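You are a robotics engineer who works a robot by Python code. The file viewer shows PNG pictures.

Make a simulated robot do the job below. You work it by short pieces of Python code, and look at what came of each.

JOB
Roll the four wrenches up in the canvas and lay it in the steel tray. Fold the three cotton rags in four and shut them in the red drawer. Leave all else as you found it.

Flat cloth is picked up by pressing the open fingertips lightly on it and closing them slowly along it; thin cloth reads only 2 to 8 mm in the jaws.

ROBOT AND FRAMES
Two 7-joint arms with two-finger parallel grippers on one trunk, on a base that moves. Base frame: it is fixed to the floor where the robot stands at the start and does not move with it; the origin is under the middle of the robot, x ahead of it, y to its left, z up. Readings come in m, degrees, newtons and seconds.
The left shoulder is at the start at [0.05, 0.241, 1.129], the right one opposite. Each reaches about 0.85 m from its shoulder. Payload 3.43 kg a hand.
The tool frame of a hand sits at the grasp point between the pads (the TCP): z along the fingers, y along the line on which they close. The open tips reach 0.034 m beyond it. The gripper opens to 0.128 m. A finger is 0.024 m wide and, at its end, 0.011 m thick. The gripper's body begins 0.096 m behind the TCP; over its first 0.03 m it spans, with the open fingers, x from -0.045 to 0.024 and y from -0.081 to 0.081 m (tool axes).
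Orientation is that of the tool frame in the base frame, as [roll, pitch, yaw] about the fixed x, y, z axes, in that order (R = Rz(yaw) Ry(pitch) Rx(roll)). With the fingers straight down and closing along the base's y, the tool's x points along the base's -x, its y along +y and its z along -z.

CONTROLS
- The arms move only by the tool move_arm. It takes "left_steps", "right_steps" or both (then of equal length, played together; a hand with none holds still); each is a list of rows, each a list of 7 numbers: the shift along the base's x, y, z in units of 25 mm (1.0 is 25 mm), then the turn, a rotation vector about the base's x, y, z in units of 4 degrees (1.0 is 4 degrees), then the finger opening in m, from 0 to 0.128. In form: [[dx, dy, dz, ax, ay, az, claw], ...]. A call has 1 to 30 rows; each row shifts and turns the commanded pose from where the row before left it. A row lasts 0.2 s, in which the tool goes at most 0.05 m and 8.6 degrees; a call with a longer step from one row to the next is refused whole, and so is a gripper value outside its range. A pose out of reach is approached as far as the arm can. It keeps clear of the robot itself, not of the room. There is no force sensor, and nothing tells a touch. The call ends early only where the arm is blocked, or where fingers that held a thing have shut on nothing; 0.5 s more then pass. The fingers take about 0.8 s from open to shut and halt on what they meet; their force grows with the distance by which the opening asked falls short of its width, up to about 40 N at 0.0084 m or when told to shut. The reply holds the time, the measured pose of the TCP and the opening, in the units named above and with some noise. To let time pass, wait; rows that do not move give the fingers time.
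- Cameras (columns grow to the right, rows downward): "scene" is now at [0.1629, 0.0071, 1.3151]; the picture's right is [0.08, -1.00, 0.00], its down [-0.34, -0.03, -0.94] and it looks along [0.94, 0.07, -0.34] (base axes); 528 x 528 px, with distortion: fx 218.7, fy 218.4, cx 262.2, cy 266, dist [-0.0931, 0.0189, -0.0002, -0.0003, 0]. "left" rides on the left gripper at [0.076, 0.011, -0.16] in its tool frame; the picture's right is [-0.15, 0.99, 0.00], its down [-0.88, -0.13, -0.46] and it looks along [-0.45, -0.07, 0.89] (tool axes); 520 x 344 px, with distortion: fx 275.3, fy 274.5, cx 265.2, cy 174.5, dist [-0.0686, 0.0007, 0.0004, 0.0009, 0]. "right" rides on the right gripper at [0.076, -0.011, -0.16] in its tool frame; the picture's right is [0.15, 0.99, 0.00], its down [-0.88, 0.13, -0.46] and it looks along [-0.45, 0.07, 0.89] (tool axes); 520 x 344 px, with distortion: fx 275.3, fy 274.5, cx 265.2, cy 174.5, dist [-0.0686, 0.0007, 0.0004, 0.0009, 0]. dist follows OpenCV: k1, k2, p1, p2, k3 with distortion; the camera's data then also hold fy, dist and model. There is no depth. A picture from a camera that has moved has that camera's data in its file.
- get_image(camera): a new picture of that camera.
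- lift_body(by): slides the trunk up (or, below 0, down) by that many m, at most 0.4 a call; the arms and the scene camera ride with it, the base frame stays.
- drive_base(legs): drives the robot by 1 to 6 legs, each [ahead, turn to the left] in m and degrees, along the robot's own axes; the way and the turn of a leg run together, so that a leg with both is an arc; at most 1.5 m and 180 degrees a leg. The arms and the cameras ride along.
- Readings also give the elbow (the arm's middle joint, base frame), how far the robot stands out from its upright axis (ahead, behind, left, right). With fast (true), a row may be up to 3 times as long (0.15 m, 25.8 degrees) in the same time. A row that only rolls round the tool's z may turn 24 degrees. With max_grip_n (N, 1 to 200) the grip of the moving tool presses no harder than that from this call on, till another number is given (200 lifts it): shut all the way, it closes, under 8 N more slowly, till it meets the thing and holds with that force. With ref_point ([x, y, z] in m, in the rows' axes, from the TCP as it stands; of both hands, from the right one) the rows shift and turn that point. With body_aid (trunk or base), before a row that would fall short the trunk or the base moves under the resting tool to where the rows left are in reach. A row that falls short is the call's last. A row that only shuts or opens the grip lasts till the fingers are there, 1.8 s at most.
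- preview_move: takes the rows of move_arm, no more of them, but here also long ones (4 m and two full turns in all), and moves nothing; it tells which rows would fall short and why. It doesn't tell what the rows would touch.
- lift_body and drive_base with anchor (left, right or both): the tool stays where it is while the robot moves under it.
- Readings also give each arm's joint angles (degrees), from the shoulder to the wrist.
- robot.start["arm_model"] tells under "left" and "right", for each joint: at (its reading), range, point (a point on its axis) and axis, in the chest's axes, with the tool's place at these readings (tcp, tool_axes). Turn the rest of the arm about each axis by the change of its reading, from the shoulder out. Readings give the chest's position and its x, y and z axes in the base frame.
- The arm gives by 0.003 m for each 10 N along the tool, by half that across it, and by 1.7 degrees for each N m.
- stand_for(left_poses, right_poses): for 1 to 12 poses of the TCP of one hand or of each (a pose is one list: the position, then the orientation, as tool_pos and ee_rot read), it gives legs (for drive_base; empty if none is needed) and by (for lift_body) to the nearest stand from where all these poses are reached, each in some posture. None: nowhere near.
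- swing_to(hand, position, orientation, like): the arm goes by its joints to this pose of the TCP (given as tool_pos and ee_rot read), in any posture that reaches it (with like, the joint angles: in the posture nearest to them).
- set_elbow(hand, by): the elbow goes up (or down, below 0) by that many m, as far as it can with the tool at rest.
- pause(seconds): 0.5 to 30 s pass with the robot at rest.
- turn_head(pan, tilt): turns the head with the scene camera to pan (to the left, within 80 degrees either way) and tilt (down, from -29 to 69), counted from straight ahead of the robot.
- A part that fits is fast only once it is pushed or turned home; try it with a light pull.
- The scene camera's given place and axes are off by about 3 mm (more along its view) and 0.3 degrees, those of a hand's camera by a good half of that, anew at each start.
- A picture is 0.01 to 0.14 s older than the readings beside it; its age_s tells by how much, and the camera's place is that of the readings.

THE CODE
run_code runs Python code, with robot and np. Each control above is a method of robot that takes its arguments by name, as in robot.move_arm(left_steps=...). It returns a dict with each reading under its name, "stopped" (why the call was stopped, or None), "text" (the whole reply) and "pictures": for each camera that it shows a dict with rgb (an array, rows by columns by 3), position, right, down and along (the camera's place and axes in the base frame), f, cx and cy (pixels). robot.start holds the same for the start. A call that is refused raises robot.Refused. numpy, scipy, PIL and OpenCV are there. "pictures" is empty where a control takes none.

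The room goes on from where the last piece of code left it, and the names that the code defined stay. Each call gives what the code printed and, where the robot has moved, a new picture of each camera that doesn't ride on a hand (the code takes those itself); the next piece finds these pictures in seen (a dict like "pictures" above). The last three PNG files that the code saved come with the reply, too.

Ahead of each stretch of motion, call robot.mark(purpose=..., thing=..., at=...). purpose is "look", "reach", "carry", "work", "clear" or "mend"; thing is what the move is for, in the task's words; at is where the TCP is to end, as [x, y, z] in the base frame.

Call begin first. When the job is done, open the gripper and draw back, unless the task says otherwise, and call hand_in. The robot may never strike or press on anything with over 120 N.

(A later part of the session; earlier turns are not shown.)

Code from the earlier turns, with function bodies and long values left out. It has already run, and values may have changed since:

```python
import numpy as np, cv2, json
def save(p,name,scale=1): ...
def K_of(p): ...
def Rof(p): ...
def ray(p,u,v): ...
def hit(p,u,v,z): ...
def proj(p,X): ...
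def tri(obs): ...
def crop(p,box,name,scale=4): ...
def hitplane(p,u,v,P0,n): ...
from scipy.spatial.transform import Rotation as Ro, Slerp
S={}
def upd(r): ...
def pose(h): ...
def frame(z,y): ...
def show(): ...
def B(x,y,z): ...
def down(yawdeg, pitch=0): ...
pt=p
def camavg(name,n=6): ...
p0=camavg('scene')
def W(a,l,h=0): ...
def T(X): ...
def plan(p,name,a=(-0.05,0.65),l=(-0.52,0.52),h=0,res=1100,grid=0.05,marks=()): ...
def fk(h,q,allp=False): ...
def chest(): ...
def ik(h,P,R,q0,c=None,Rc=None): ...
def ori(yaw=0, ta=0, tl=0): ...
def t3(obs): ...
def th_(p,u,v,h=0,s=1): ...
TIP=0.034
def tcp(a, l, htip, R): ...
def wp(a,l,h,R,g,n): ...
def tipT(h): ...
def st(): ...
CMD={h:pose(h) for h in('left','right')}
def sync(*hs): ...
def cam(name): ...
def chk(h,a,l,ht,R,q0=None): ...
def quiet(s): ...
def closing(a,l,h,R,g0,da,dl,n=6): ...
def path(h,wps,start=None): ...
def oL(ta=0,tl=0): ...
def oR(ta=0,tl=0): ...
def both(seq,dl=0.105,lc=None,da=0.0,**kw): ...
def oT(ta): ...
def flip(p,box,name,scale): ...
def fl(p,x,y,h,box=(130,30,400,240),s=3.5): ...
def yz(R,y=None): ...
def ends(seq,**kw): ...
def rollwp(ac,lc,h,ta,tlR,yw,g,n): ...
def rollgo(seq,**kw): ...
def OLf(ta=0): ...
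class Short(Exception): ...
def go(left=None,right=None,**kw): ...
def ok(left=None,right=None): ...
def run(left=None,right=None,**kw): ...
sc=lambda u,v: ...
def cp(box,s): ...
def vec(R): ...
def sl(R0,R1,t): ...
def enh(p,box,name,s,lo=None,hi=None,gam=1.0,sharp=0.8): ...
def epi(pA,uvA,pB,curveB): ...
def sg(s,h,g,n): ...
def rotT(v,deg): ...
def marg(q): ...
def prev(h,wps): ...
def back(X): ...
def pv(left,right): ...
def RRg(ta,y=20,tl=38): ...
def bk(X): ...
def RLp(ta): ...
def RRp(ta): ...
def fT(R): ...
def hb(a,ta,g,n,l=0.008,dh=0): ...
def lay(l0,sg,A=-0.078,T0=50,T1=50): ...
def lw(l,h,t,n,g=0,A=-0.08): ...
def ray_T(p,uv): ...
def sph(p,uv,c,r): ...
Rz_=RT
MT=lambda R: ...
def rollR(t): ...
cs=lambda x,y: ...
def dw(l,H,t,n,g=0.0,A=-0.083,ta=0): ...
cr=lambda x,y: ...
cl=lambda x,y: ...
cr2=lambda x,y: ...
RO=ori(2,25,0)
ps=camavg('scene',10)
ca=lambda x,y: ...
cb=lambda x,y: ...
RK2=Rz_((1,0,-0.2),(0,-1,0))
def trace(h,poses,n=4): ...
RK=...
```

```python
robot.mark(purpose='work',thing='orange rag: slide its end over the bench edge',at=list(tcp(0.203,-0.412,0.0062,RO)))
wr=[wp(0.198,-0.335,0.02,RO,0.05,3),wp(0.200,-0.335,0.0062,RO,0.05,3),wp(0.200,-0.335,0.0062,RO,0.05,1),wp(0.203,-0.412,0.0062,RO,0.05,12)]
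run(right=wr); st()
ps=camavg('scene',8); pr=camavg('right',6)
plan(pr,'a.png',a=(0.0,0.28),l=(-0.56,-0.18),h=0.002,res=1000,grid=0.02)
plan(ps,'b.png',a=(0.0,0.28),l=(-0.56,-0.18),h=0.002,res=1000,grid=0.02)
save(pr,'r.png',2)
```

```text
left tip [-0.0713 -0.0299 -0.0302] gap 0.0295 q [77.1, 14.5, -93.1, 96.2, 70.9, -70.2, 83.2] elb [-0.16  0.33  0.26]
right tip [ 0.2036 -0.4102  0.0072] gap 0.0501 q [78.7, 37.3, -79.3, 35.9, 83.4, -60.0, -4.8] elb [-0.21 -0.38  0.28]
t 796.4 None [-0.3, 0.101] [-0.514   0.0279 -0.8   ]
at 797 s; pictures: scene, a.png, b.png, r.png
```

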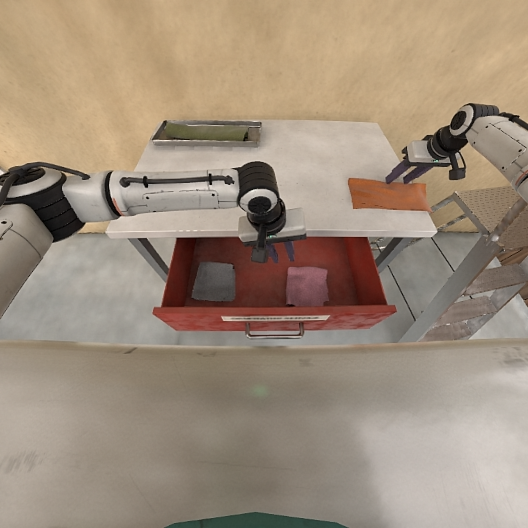

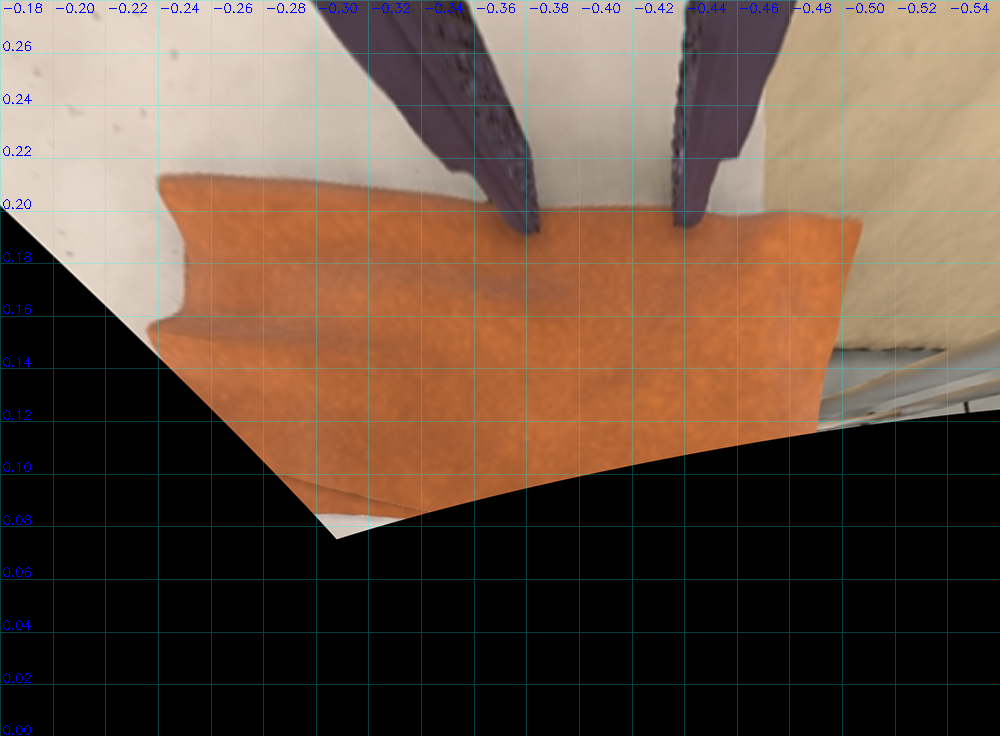

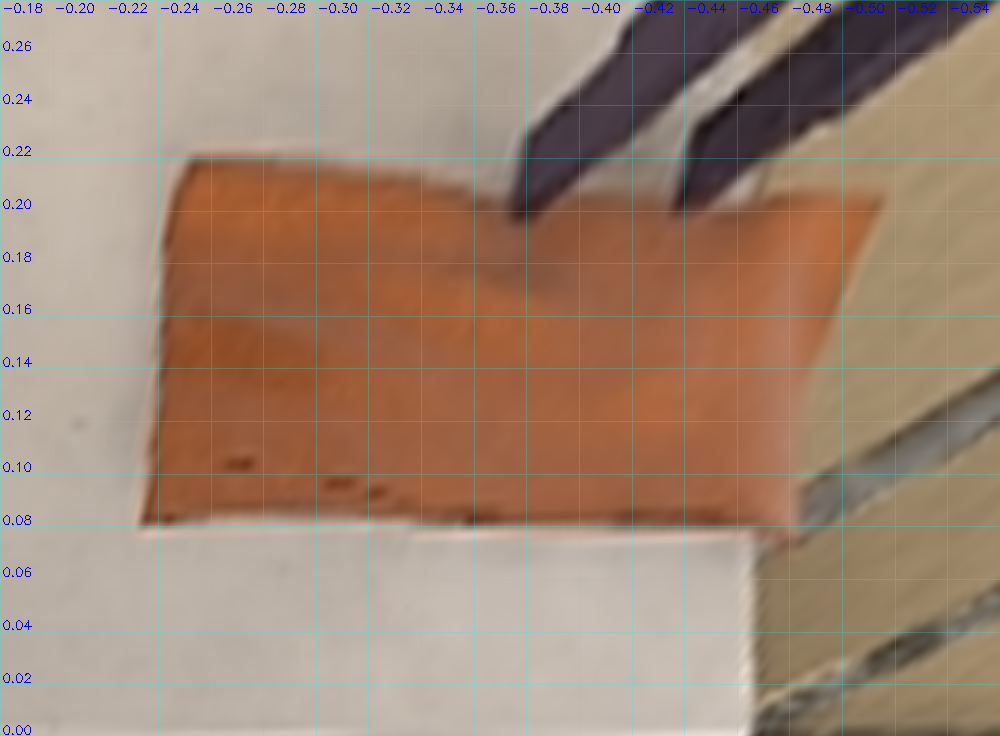

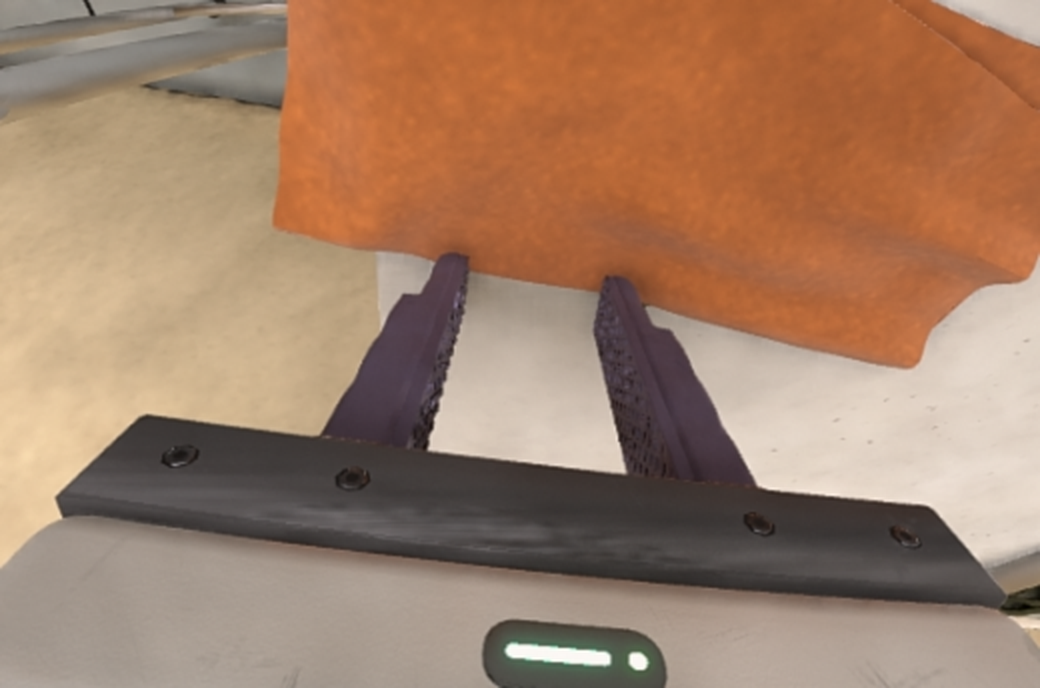

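```python
RO2=Ro.from_euler('z',5,degrees=True)*RO
RK=Rz_((1,0,-0.16),(0,-1,0))
wr=[wp(0.203,-0.422,0.0062,RO2,0.05,3),wp(0.196,-0.422,0.03,RO2,0.05,2),wp(0.13,-0.455,0.075,sl(RO2,RK,0.45),0.05,7),wp(0.06,-0.482,0.055,sl(RO2,RK,0.85),0.05,7),wp(0.035,-0.488,0.004,RK,0.055,5)]
print(prev('right',wr))
trace('right',[((0.196,-0.422,0.03),RO2),((0.13,-0.455,0.075),sl(RO2,RK,0.45)),((0.06,-0.482,0.055),sl(RO2,RK,0.85)),((0.035,-0.488,0.004),RK),((0.118,-0.488,-0.008),RK)],3)
```

```text
ok
[ 0.174 -0.433  0.045] 0.0 0.0 [ 79.  54. -82.  65.  74. -56.  -4.] [-0.27 -0.45  0.29]
[ 0.152 -0.444  0.06 ] 0.0 0.0 [ 77.  64. -83.  82.  60. -50.  -0.] [-0.31 -0.48  0.3 ]
[ 0.13  -0.455  0.075] 0.0 0.0 [ 74.  73. -84.  94.  45. -43.   2.] [-0.35 -0.5   0.3 ]

[ 0.107 -0.464  0.068] 0.0 0.0 [ 67.  79. -85. 101.  25. -34.  11.] [-0.39 -0.51  0.3 ]
[ 0.083 -0.473  0.062] 0.0 0.0 [ 59.  84. -86. 104.  -6. -28.  29.] [-0.42 -0.52  0.3 ]
[ 0.06  -0.482  0.055] 0.0 0.0 [ 52.  87. -89. 103. -45. -28.  55.] [-0.43 -0.52  0.31]

[ 0.052 -0.484  0.038] 0.0 0.0 [ 49.  86. -91.  99. -60. -32.  66.] [-0.43 -0.52  0.3 ]
[ 0.043 -0.486  0.021] 0.0 0.0 [ 46.  84. -93.  95. -71. -37.  73.] [-0.43 -0.52  0.29]
[ 0.035 -0.488  0.004] 0.0 0.0 [ 44.  82. -95.  90. -80. -43.  77.] [-0.42 -0.51  0.28]

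[ 0.063 -0.488  0.   ] 0.0 0.0 [ 46.  78. -94.  86. -80. -40.  78.] [-0.4  -0.51  0.27]
[ 0.09  -0.488 -0.004] 0.0 0.0 [ 47.  73. -94.  80. -81. -38.  79.] [-0.38 -0.5   0.26]
[ 0.118 -0.488 -0.008] 0.0 0.0 [ 49.  69. -93.  74. -82. -35.  82.] [-0.37 -0.49  0.24]
at 797 s; pictures: scene
```

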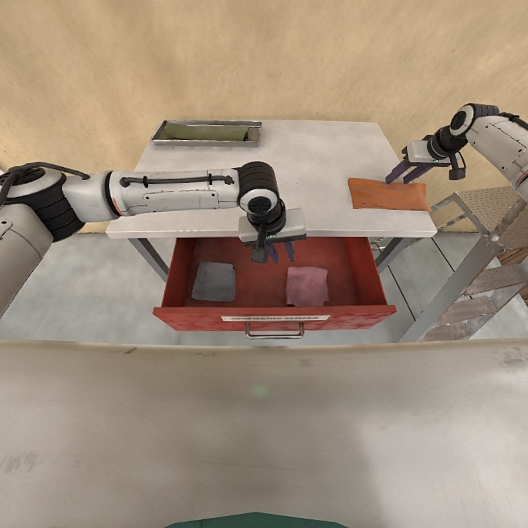

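```python
RLg=oL(0,-12)
wr=[wp(0.203,-0.422,0.0062,RO2,0.05,3),wp(0.196,-0.422,0.03,RO2,0.05,2),wp(0.13,-0.46,0.075,sl(RO2,RK,0.45),0.05,7),wp(0.06,-0.494,0.055,sl(RO2,RK,0.85),0.05,7),wp(0.04,-0.492,0.002,RK,0.055,5)]
wl=[wp(-0.08,-0.01,0.05,sl(ori(0,8,-14),RLg,0.25),0.035,6),wp(-0.10,0.04,0.225,RLg,0.042,14)]
robot.mark(purpose='reach',thing='orange rag: overhanging end',at=list(tcp(0.118,-0.488,-0.005,RK)))
run(left=wl,right=wr); st()
ps=camavg('scene',8); pr=camavg('right',6)
plan(ps,'b.png',a=(-0.04,0.24),l=(-0.56,-0.18),h=0.002,res=1000,grid=0.02)
q=dict(pr); q['rgb']=np.rot90(pr['rgb'],-1); save(q,'r.png',2.2)
```

```text
left tip [-0.1002  0.0391  0.2258] gap 0.0415 q [101.0, 21.3, -74.2, 97.0, 105.0, -96.4, -9.9] elb [-0.17  0.37  0.39]
right tip [ 0.0497 -0.4867  0.0355] gap 0.049 q [43.7, 82.1, -91.0, 90.8, -80.0, -41.1, 79.0] elb [-0.42 -0.51  0.28]
t 802.6 None [-0.3, 0.101] [-0.5139  0.0279 -0.8   ]
at 803 s; pictures: scene, b.png, r.png
```

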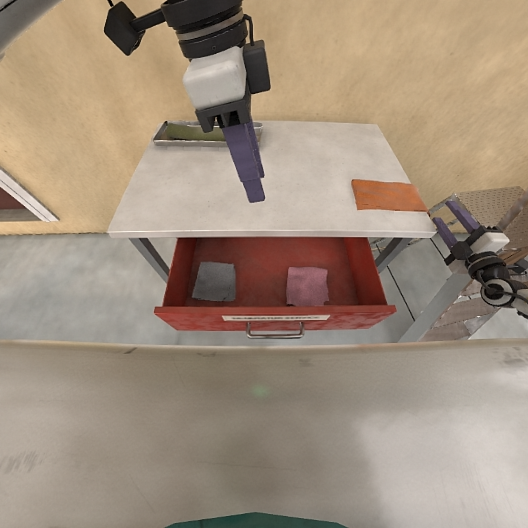

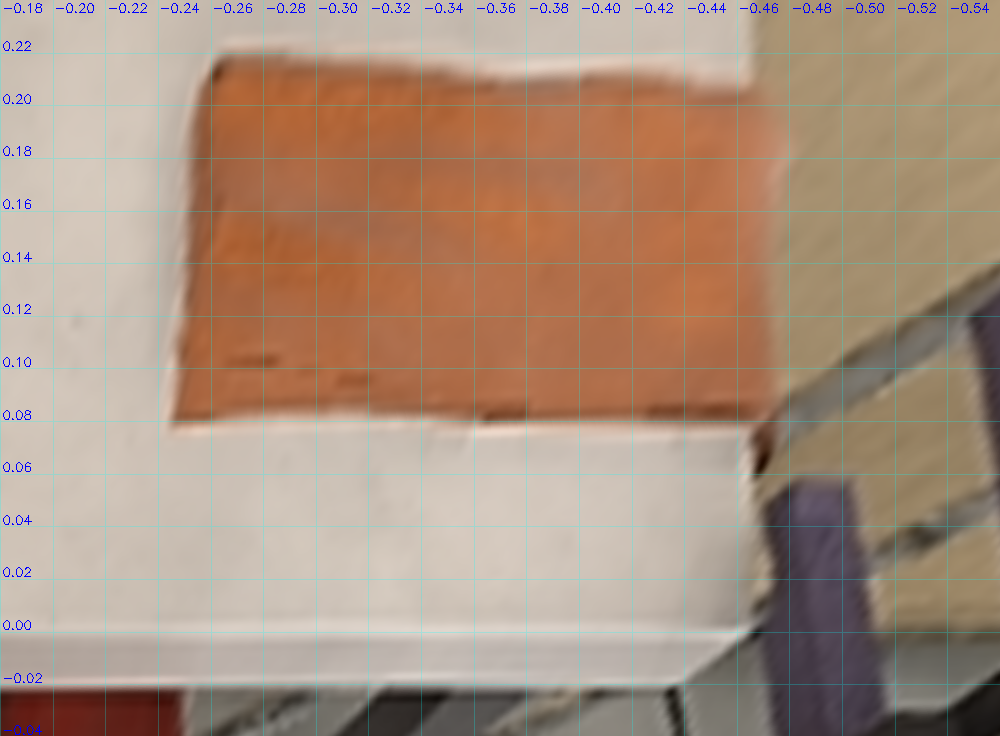

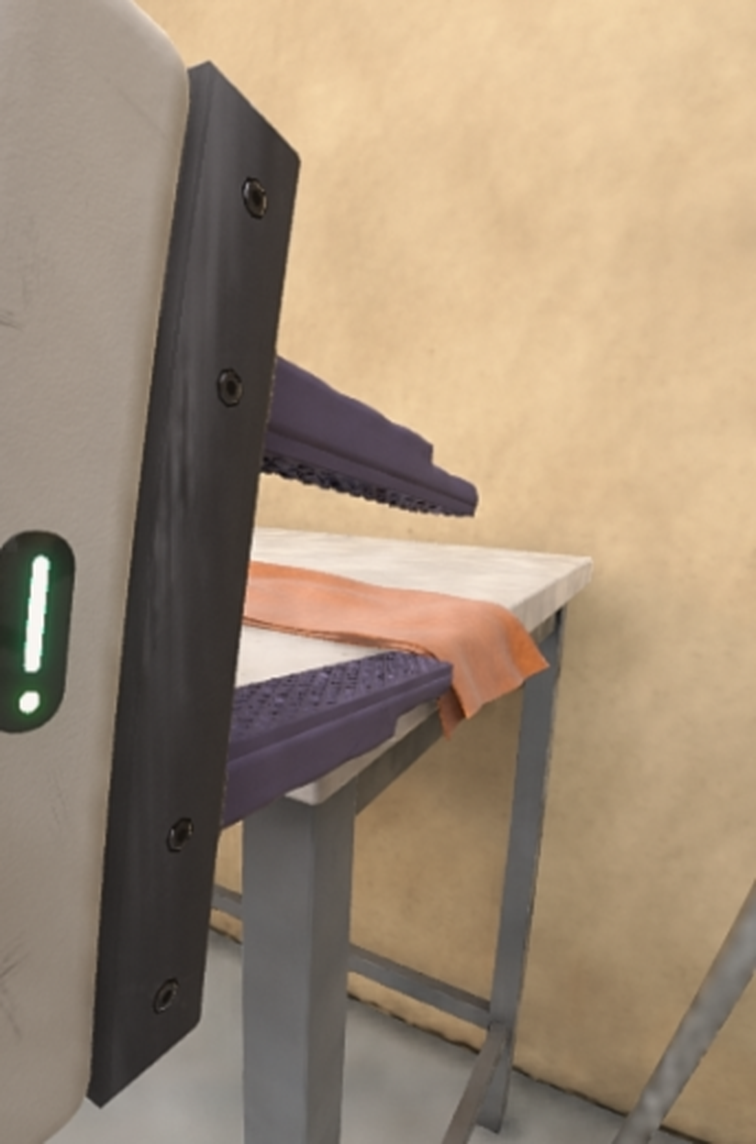

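```python
P_,R_=pose('right'); print('tcp',T(P_).round(4),'cmd',T(CMD['right'][0]).round(4),'axes',vec(R_),'rot err',np.degrees((R_*RK.inv()).as_rotvec()).round(1))
print(robot.preview_move(right_steps=[[0,0,0,0,0,0,0.055]])['text'][:400])
pr_stuck=pr
```

```text
tcp [ 0.016  -0.4867  0.0395] cmd [ 0.0064 -0.492   0.0074] axes [array([-0.  , -1.  , -0.03]), array([-0.12,  0.03, -0.99]), array([ 0.99, -0.  , -0.12])] rot err [-2.   2.3 -0.3]
every row is in reach
at 803 s; pictures: scene
```

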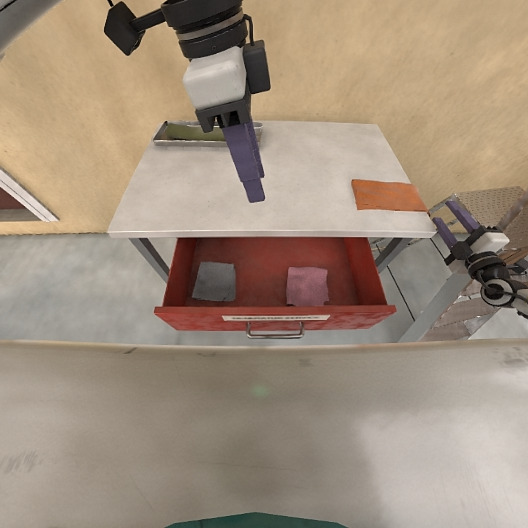

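```python
robot.mark(purpose='mend',thing='right finger resting on the bench edge',at=list(CMD['right'][0]+np.array([0,0,0.045])))
go(right=[(CMD['right'][0]+np.array([0,0,0.045]),RK,0.055,3)]); st()
print('cmd tip',T(CMD['right'][0]+RK.apply([0,0,TIP])).round(4))
ps=camavg('scene',8); pr=camavg('right',6)
plan(ps,'b.png',a=(-0.04,0.24),l=(-0.56,-0.18),h=0.002,res=1000,grid=0.02)
q=dict(pr); q['rgb']=np.rot90(pr['rgb'],-1); save(q,'r.png',2.2)
```

```text
left tip [-0.0975  0.0354  0.2256] gap 0.0415 q [101.2, 21.3, -74.0, 96.9, 105.1, -96.5, -9.9] elb [-0.17  0.37  0.39]
right tip [ 0.0415 -0.4911  0.0455] gap 0.055 q [44.5, 86.8, -89.6, 95.9, -77.8, -36.5, 74.9] elb [-0.44 -0.52  0.3 ]
t 803.6 None [-0.3, 0.101] [-0.514   0.0279 -0.8   ]
cmd tip [ 0.04  -0.492  0.047]
at 804 s; pictures: scene, b.png, r.png
```

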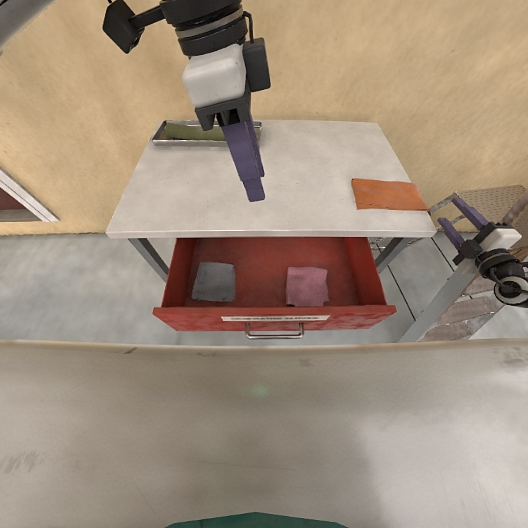

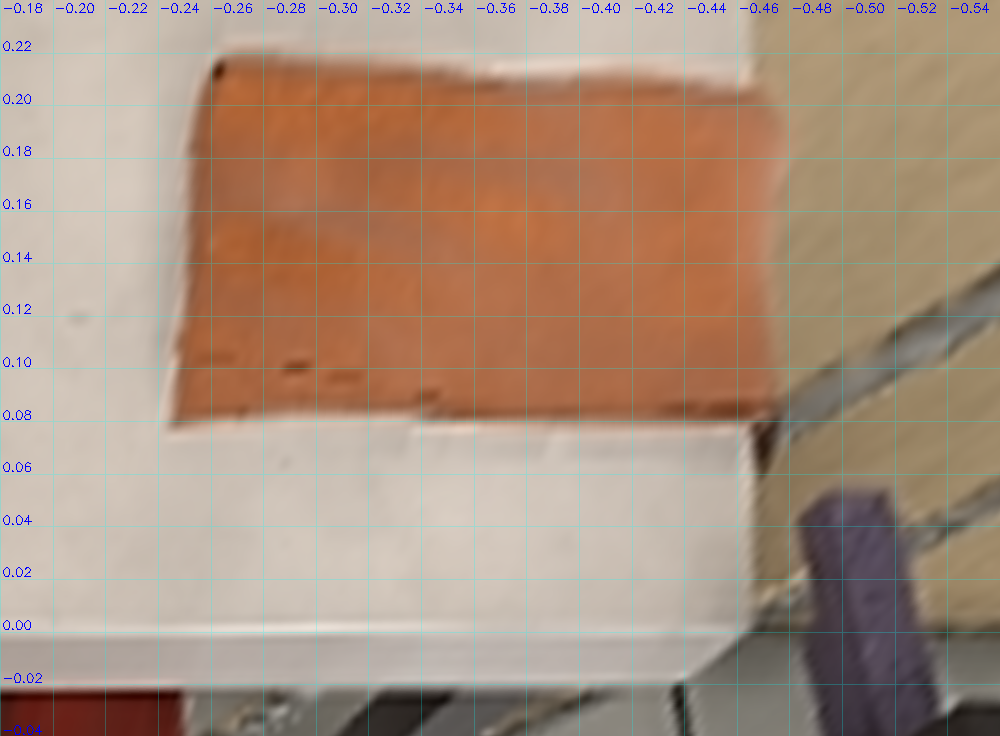

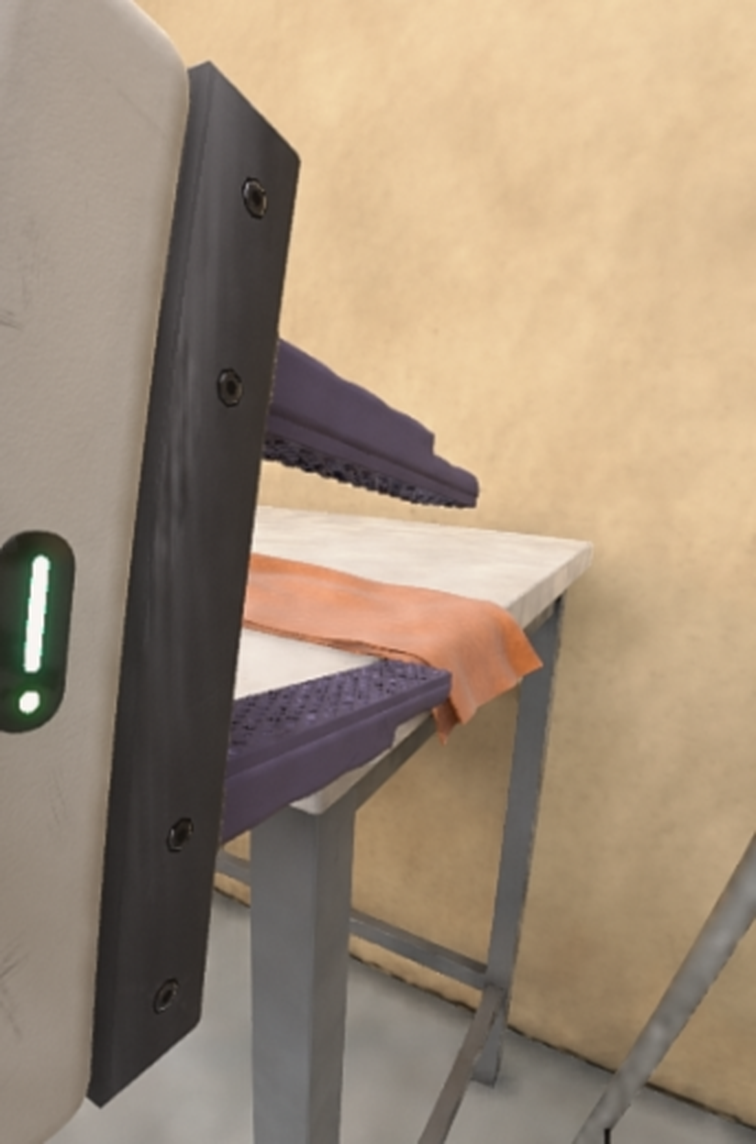

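```python
ps=camavg('scene',16); pr=camavg('right',12)
q=dict(pr); q['rgb']=np.rot90(pr['rgb'],-1)
enh(q,(120,230,290,390),'r.png',6,sharp=0.6)
enh(ps,(395,170,470,250),'s.png',12,sharp=0.7)
print(T(pr['position']))
```

```text
[-0.14727143 -0.56725695  0.0889    ]
at 804 s; pictures: r.png, s.png
```

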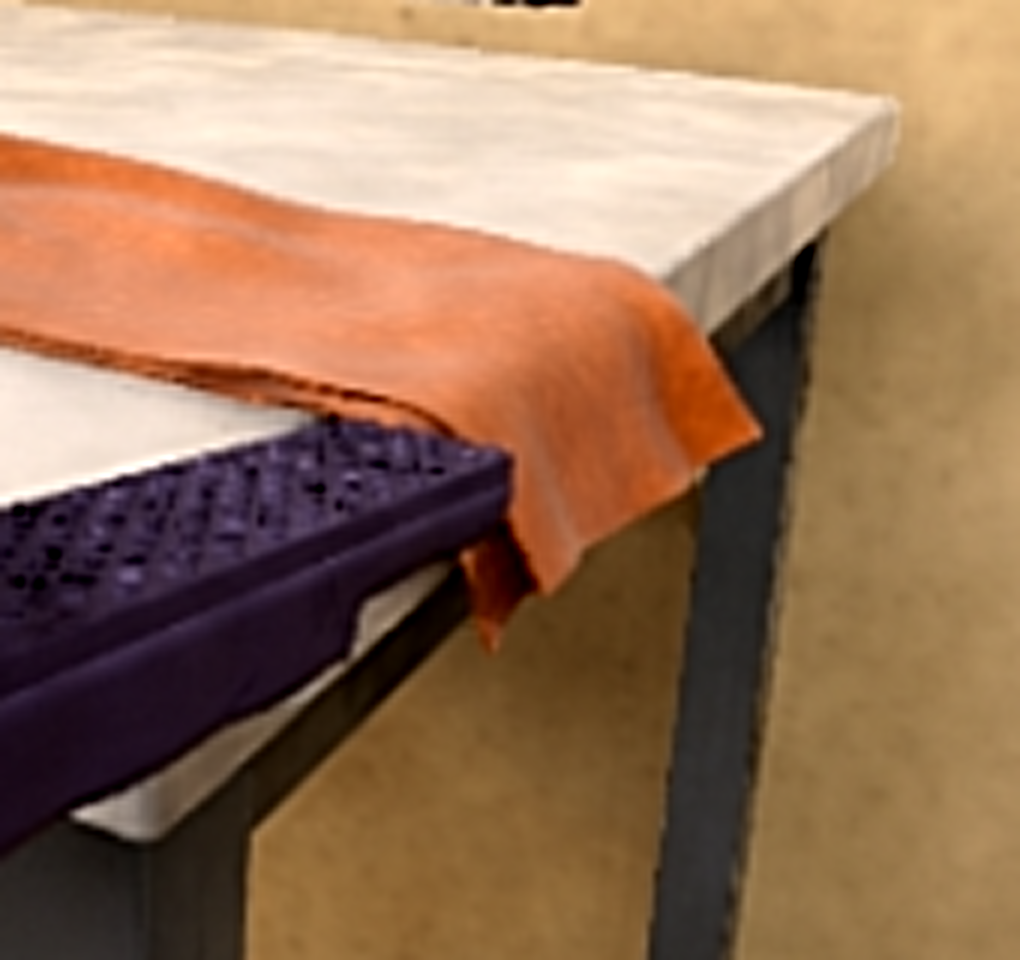

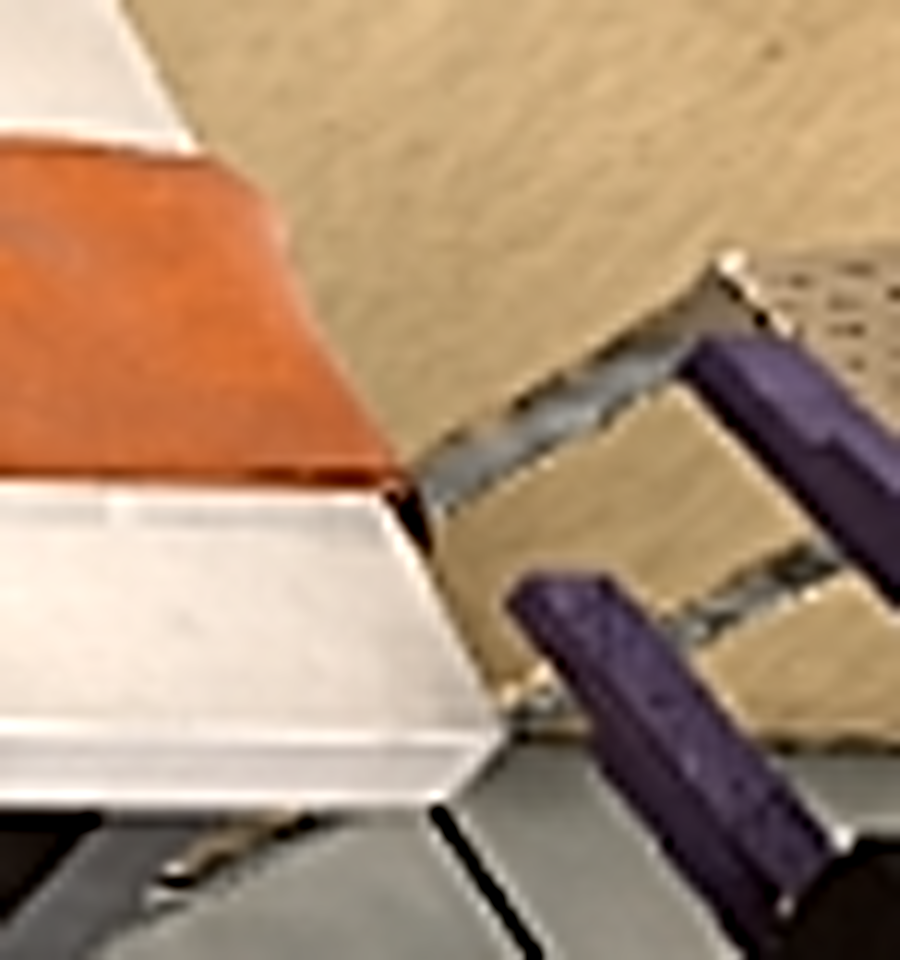

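```python
def rot_(x,y):
    X=120+x/6-0.42; Y=230+y/6-0.42   # rotated image: column X, row Y; rot90(-1): col = H-1-v, row = u
    return (Y,343-X)
def at_a(p,uv,a):
    o,d=ray_T(p,uv); return (o+d*(a-o[0])/d[0]).round(4)
cs=lambda x,y:(395+x/12-0.46,170+y/12-0.46)
print('slab front lower corner',at_a(pr,rot_(152,840),0.0),t3([(pr,*rot_(152,840)),(ps,*cs(435,805))]))
print('slab back upper corner',at_a(pr,rot_(897,103),0.6))
print('bottom corner',at_a(pr,rot_(492,650),0.076),'top corner',at_a(pr,rot_(547,595),0.078),'nose corner',at_a(pr,rot_(762,435),0.197))
print('bend',at_a(pr,rot_(435,420),0.077),at_a(pr,rot_(640,268),0.2))
print('mid edge',at_a(pr,rot_(600,540),0.11))
print('finger tip corners',at_a(pr,rot_(508,457),0.037),at_a(pr,rot_(335,420),0.037))
```

```text
slab front lower corner [ 0.     -0.4759 -0.0251] (array([ 0.0065, -0.4716, -0.0307]), array([0.0004, 0.0004]))
slab back upper corner [ 0.6    -0.4711 -0.0017]
bottom corner [ 0.076  -0.4894 -0.0292] top corner [ 0.078  -0.4968 -0.0188] nose corner [ 0.197 -0.504 -0.027]
bend [ 0.077  -0.4767  0.0054] [ 0.2    -0.4729  0.0043]
mid edge [ 0.11   -0.4952 -0.0218]
finger tip corners [ 0.037  -0.5029  0.0175] [ 0.037  -0.4789  0.0173]
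at 804 s; pictures: none, as the robot has not moved
```

```python
RK=Rz_((1,0,-0.09),(0,-1,0))
robot.mark(purpose='reach',thing='orange rag: overhanging end',at=list(tcp(0.116,-0.496,0.03,RK)))
wr=[wp(0.043,-0.498,0.04,RK,0.055,2),wp(0.052,-0.497,-0.007,RK,0.055,6)]
run(right=wr); st()
assert abs(tipT('right')[2]+0.007)<0.004
wr=[wp(0.066,-0.494,-0.008,RK,0.055,2),wp(0.116,-0.494,-0.012,RK,0.055,6),wp(0.116,-0.499,0.005,RK,0.055,3),wp(0.116,-0.503,0.021,RK,0.055,3),wp(0.116,-0.496,0.031,RK,0.055,2)]
run(right=wr); st()
ps=camavg('scene',8); pr=camavg('right',6)
plan(ps,'b.png',a=(-0.04,0.24),l=(-0.56,-0.18),h=0.004,res=1000,grid=0.02)
q=dict(pr); q['rgb']=np.rot90(pr['rgb'],-1); enh(q,(110,190,300,380),'r.png',5.5,sharp=0.6)
```

```text
left tip [-0.0975  0.0359  0.2249] gap 0.0415 q [101.2, 21.3, -74.0, 96.8, 105.2, -96.6, -9.9] elb [-0.17  0.37  0.39]
right tip [ 0.0536 -0.4966 -0.0077] gap 0.055 q [43.1, 75.8, -95.6, 81.4, -83.7, -47.0, 82.8] elb [-0.4  -0.51  0.26]
t 805.7 None [-0.3, 0.101] [-0.514   0.0279 -0.8   ]
left tip [-0.0975  0.0358  0.2248] gap 0.0415 q [101.2, 21.3, -74.0, 96.9, 105.1, -96.6, -9.9] elb [-0.17  0.37  0.39]
right tip [ 0.1174 -0.4953  0.0303] gap 0.055 q [49.2, 72.4, -90.7, 77.1, -83.7, -36.4, 82.5] elb [-0.38 -0.5   0.25]
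t 809.3 None [-0.3, 0.101] [-0.514   0.0279 -0.8   ]
at 809 s; pictures: scene, b.png, r.png
```

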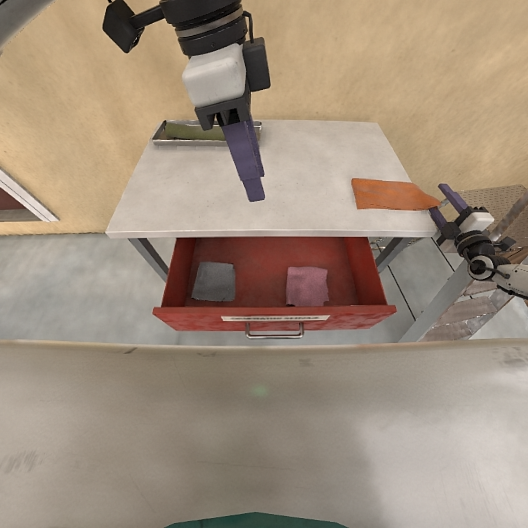

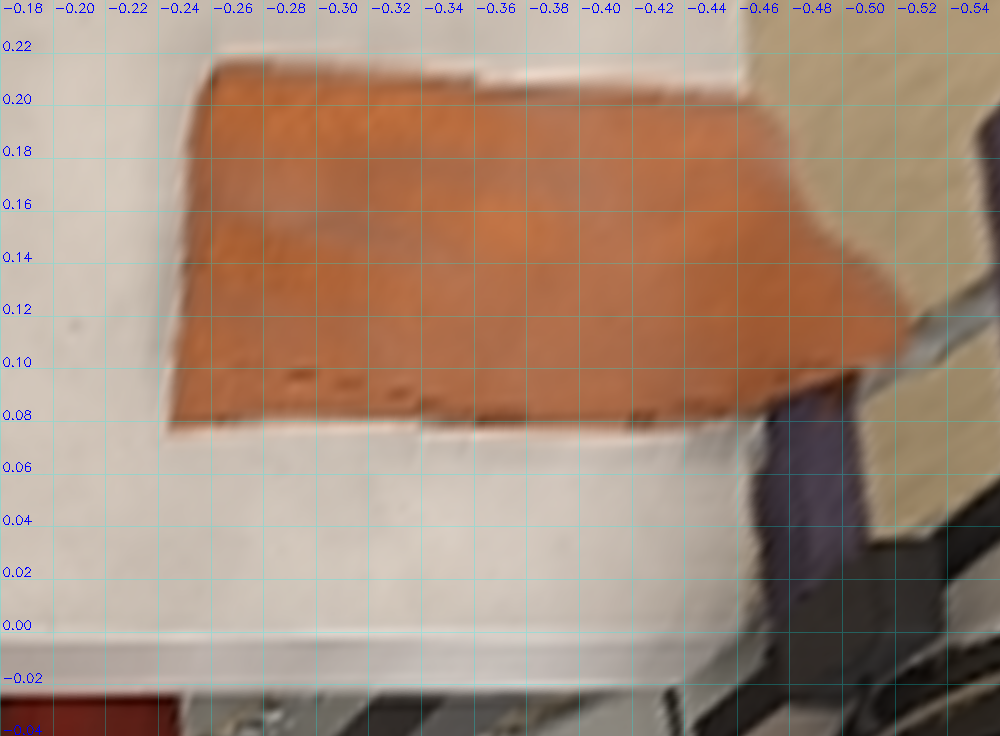

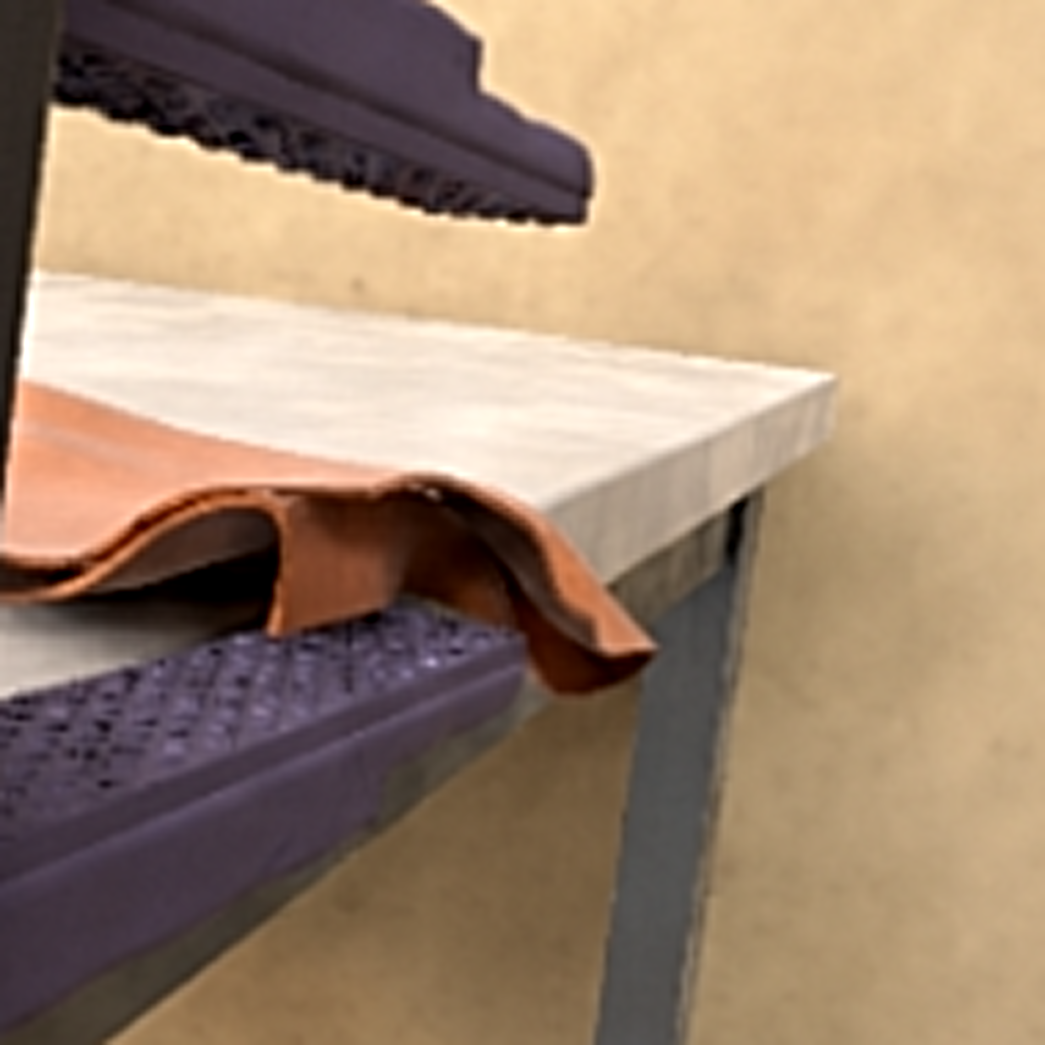

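```python
def scoop(lE,hE,r,g,n,a=0.116):
    c,s=np.cos(np.radians(r)),np.sin(np.radians(r))
    R=Rz_((1,0,-0.09),(0,-c,-s))
    return wp(a,lE-0.012*c-g/2*s,hE-0.012*s+g/2*c,R,g,n)
robot.mark(purpose='mend',thing='orange rag: lay its lower edge flat on the finger',at=list(scoop(-0.498,0.004,30,0.055,1)[0]))
run(right=[scoop(-0.492,0.004,12,0.055,3),scoop(-0.498,0.004,30,0.055,4)]); st()
ps=camavg('scene',8); pr=camavg('right',6)
plan(ps,'b.png',a=(-0.04,0.24),l=(-0.56,-0.18),h=0.004,res=1000,grid=0.02)
q=dict(pr); q['rgb']=np.rot90(pr['rgb'],-1); enh(q,(110,190,300,380),'r.png',5.5,sharp=0.6)
```

```text
left tip [-0.0975  0.0357  0.2248] gap 0.0415 q [101.1, 21.3, -74.1, 96.9, 105.1, -96.5, -9.9] elb [-0.17  0.37  0.39]
right tip [ 0.1174 -0.5213  0.0211] gap 0.055 q [50.7, 70.8, -94.2, 70.0, -89.9, -38.0, 121.6] elb [-0.37 -0.5   0.25]
t 811.1 None [-0.3, 0.101] [-0.514   0.0279 -0.8   ]
at 811 s; pictures: scene, b.png, r.png
```

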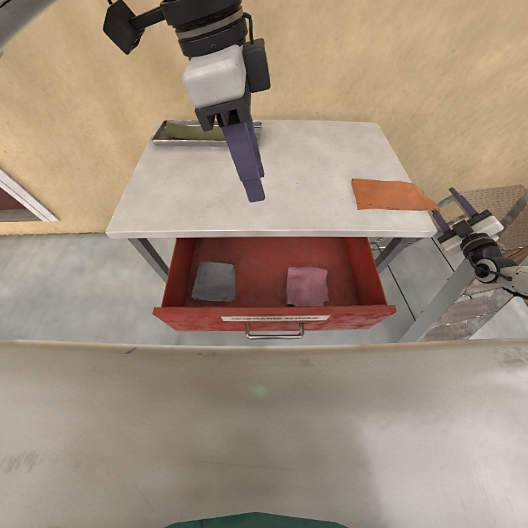

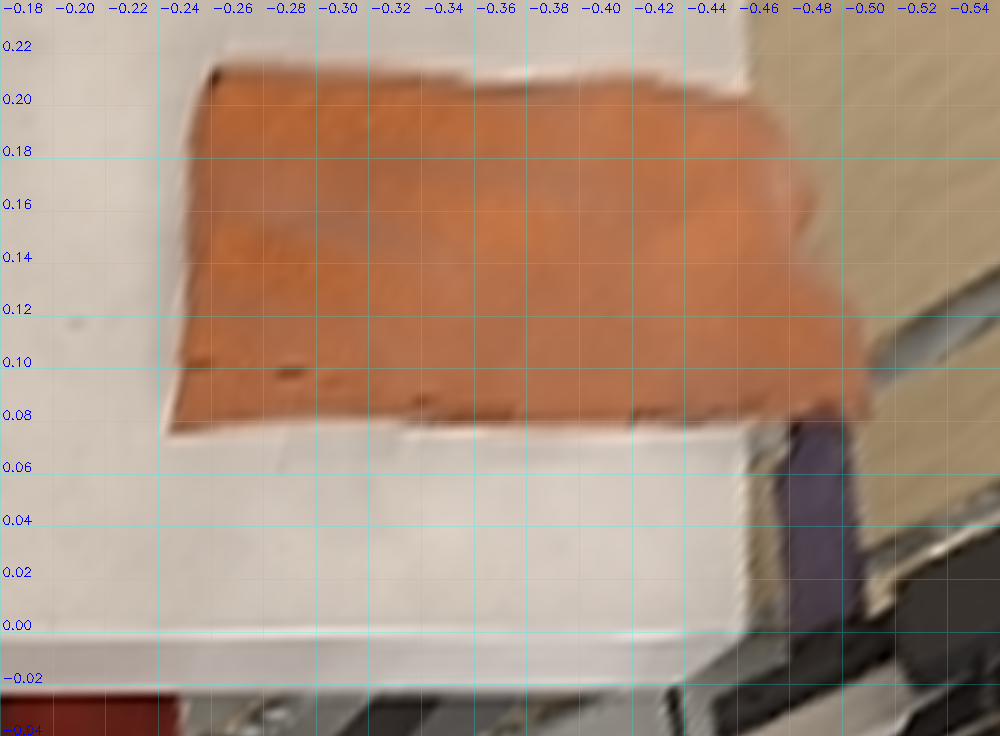

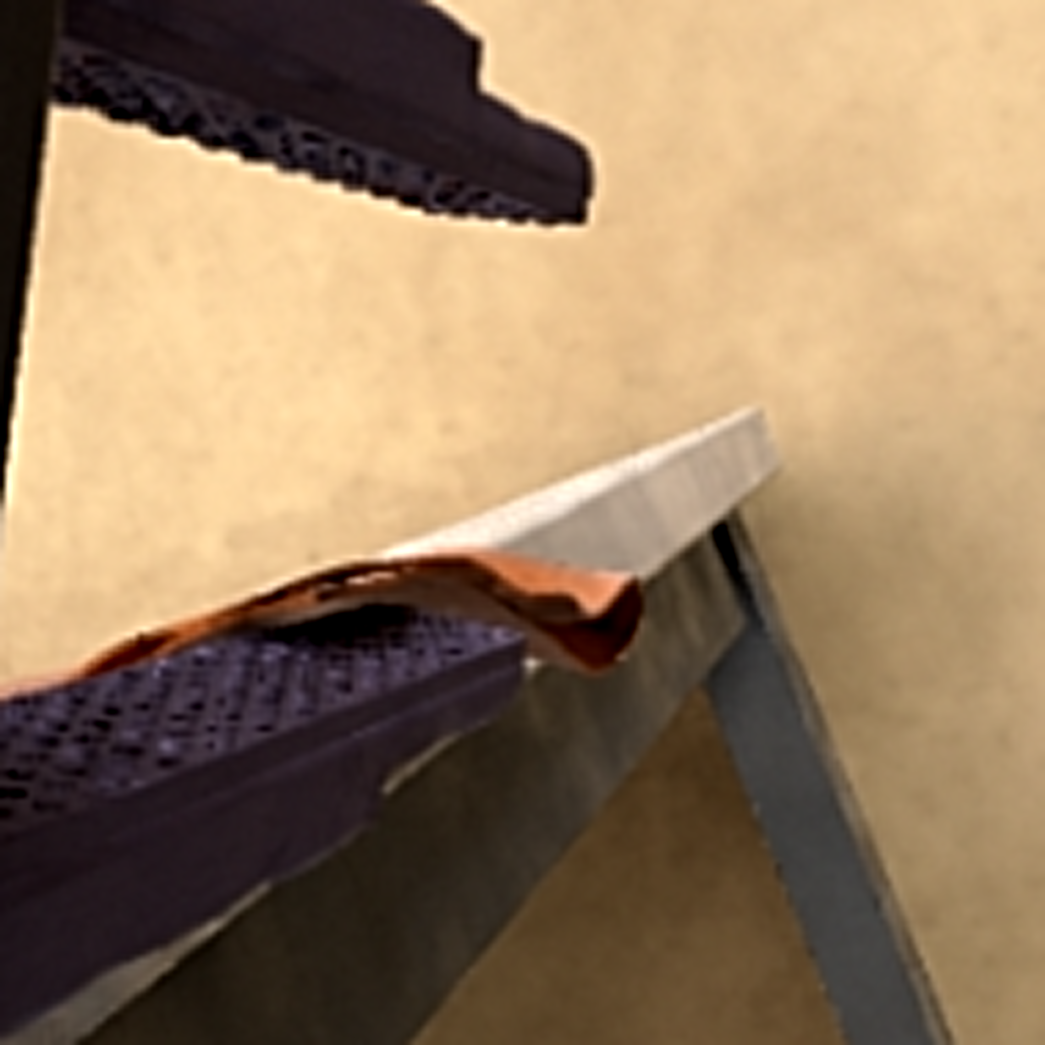

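```python
robot.mark(purpose='reach',thing='orange rag: overhanging end',at=list(scoop(-0.488,0.012,12,0.0,1)[0]))
run(right=[scoop(-0.488,0.006,14,0.055,4),scoop(-0.488,0.014,12,0.0,8),scoop(-0.488,0.014,12,0.0,2)]); st()
ps=camavg('scene',8); pr=camavg('right',6)
plan(ps,'b.png',a=(-0.04,0.24),l=(-0.56,-0.18),h=0.004,res=1000,grid=0.02)
q=dict(pr); q['rgb']=np.rot90(pr['rgb'],-1); enh(q,(110,190,300,380),'r.png',5.5,sharp=0.6)
RKc=CMD['right'][1]; Pc=tipT('right'); RVo=Rz_((0.12,1,-0.2),(0,0,1))
Rm1=Rz_((0.85,0.25,-0.45),(0.1,-0.9,0.45)); Rm2=Rz_((0.45,0.8,-0.42),(0.3,-0.2,0.9))
trace('right',[(Pc,RKc),((0.11,-0.47,0.09),Rz_((1,0.05,-0.3),(0,-1,0.1))),((0.07,-0.40,0.18),Rm1),((-0.04,-0.24,0.235),Rm2),((-0.10,-0.02,0.15),RVo)],3)
```

```text
left tip [-0.0974  0.0358  0.2249] gap 0.0415 q [101.1, 21.3, -74.1, 96.9, 105.1, -96.5, -9.9] elb [-0.17  0.37  0.39]
right tip [ 0.1175 -0.499   0.0101] gap 0.0027 q [48.7, 69.7, -92.7, 72.7, -85.4, -38.5, 97.3] elb [-0.37 -0.49  0.24]
t 814.3 None [-0.3, 0.101] [-0.514   0.0279 -0.8   ]
[ 0.115 -0.489  0.037] 0.0 0.0 [ 52.  75. -92.  81. -83. -30.  87.] [-0.38 -0.5   0.27]
[ 0.112 -0.48   0.063] 0.0 0.0 [ 57.  80. -90.  88. -76. -21.  74.] [-0.4  -0.51  0.29]
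[ 0.11 -0.47  0.09] 0.0 0.0 [ 65.  84. -93.  94. -56. -13.  49.] [-0.41 -0.52  0.31]

[ 0.097 -0.447  0.12 ] 0.0 0.0 [  85.   88. -106.   99.  -22.   -4.   10.] [-0.43 -0.52  0.32]
[ 0.083 -0.423  0.15 ] 0.0 0.0 [  89.   91. -102.  104.  -96.   10.   78.] [-0.45 -0.52  0.32]
[ 0.07 -0.4   0.18] 0.0 0.0 [ 93.  92. -98. 106. -86.  23.  63.] [-0.46 -0.52  0.33]

[ 0.033 -0.347  0.198] 0.0 0.0 [ 103.   97. -107.  109.  -51.   26.    9.] [-0.48 -0.52  0.32]
[-0.003 -0.293  0.217] 0.0 0.0 [ 108.   96. -108.  109.  -38.   39.  -21.] [-0.48 -0.52  0.32]
[-0.04  -0.24   0.235] 0.0 0.0 [ 110.   92. -106.  109.  -35.   51.  -38.] [-0.45 -0.52  0.33]

[-0.06  -0.167  0.207] 0.0 0.0 [ 104.   88. -111.  115.  -24.   42.  -61.] [-0.43 -0.52  0.33]
[-0.08  -0.093  0.178] 0.0 0.0 [  92.   79. -108.  117.  -12.   35.  -86.] [-0.39 -0.51  0.33]
[-0.1  -0.02  0.15] 0.0 0.0 [  79.   67. -102.  115.   -6.   33. -106.] [-0.33 -0.49  0.3 ]
at 814 s; pictures: scene, b.png, r.png
```

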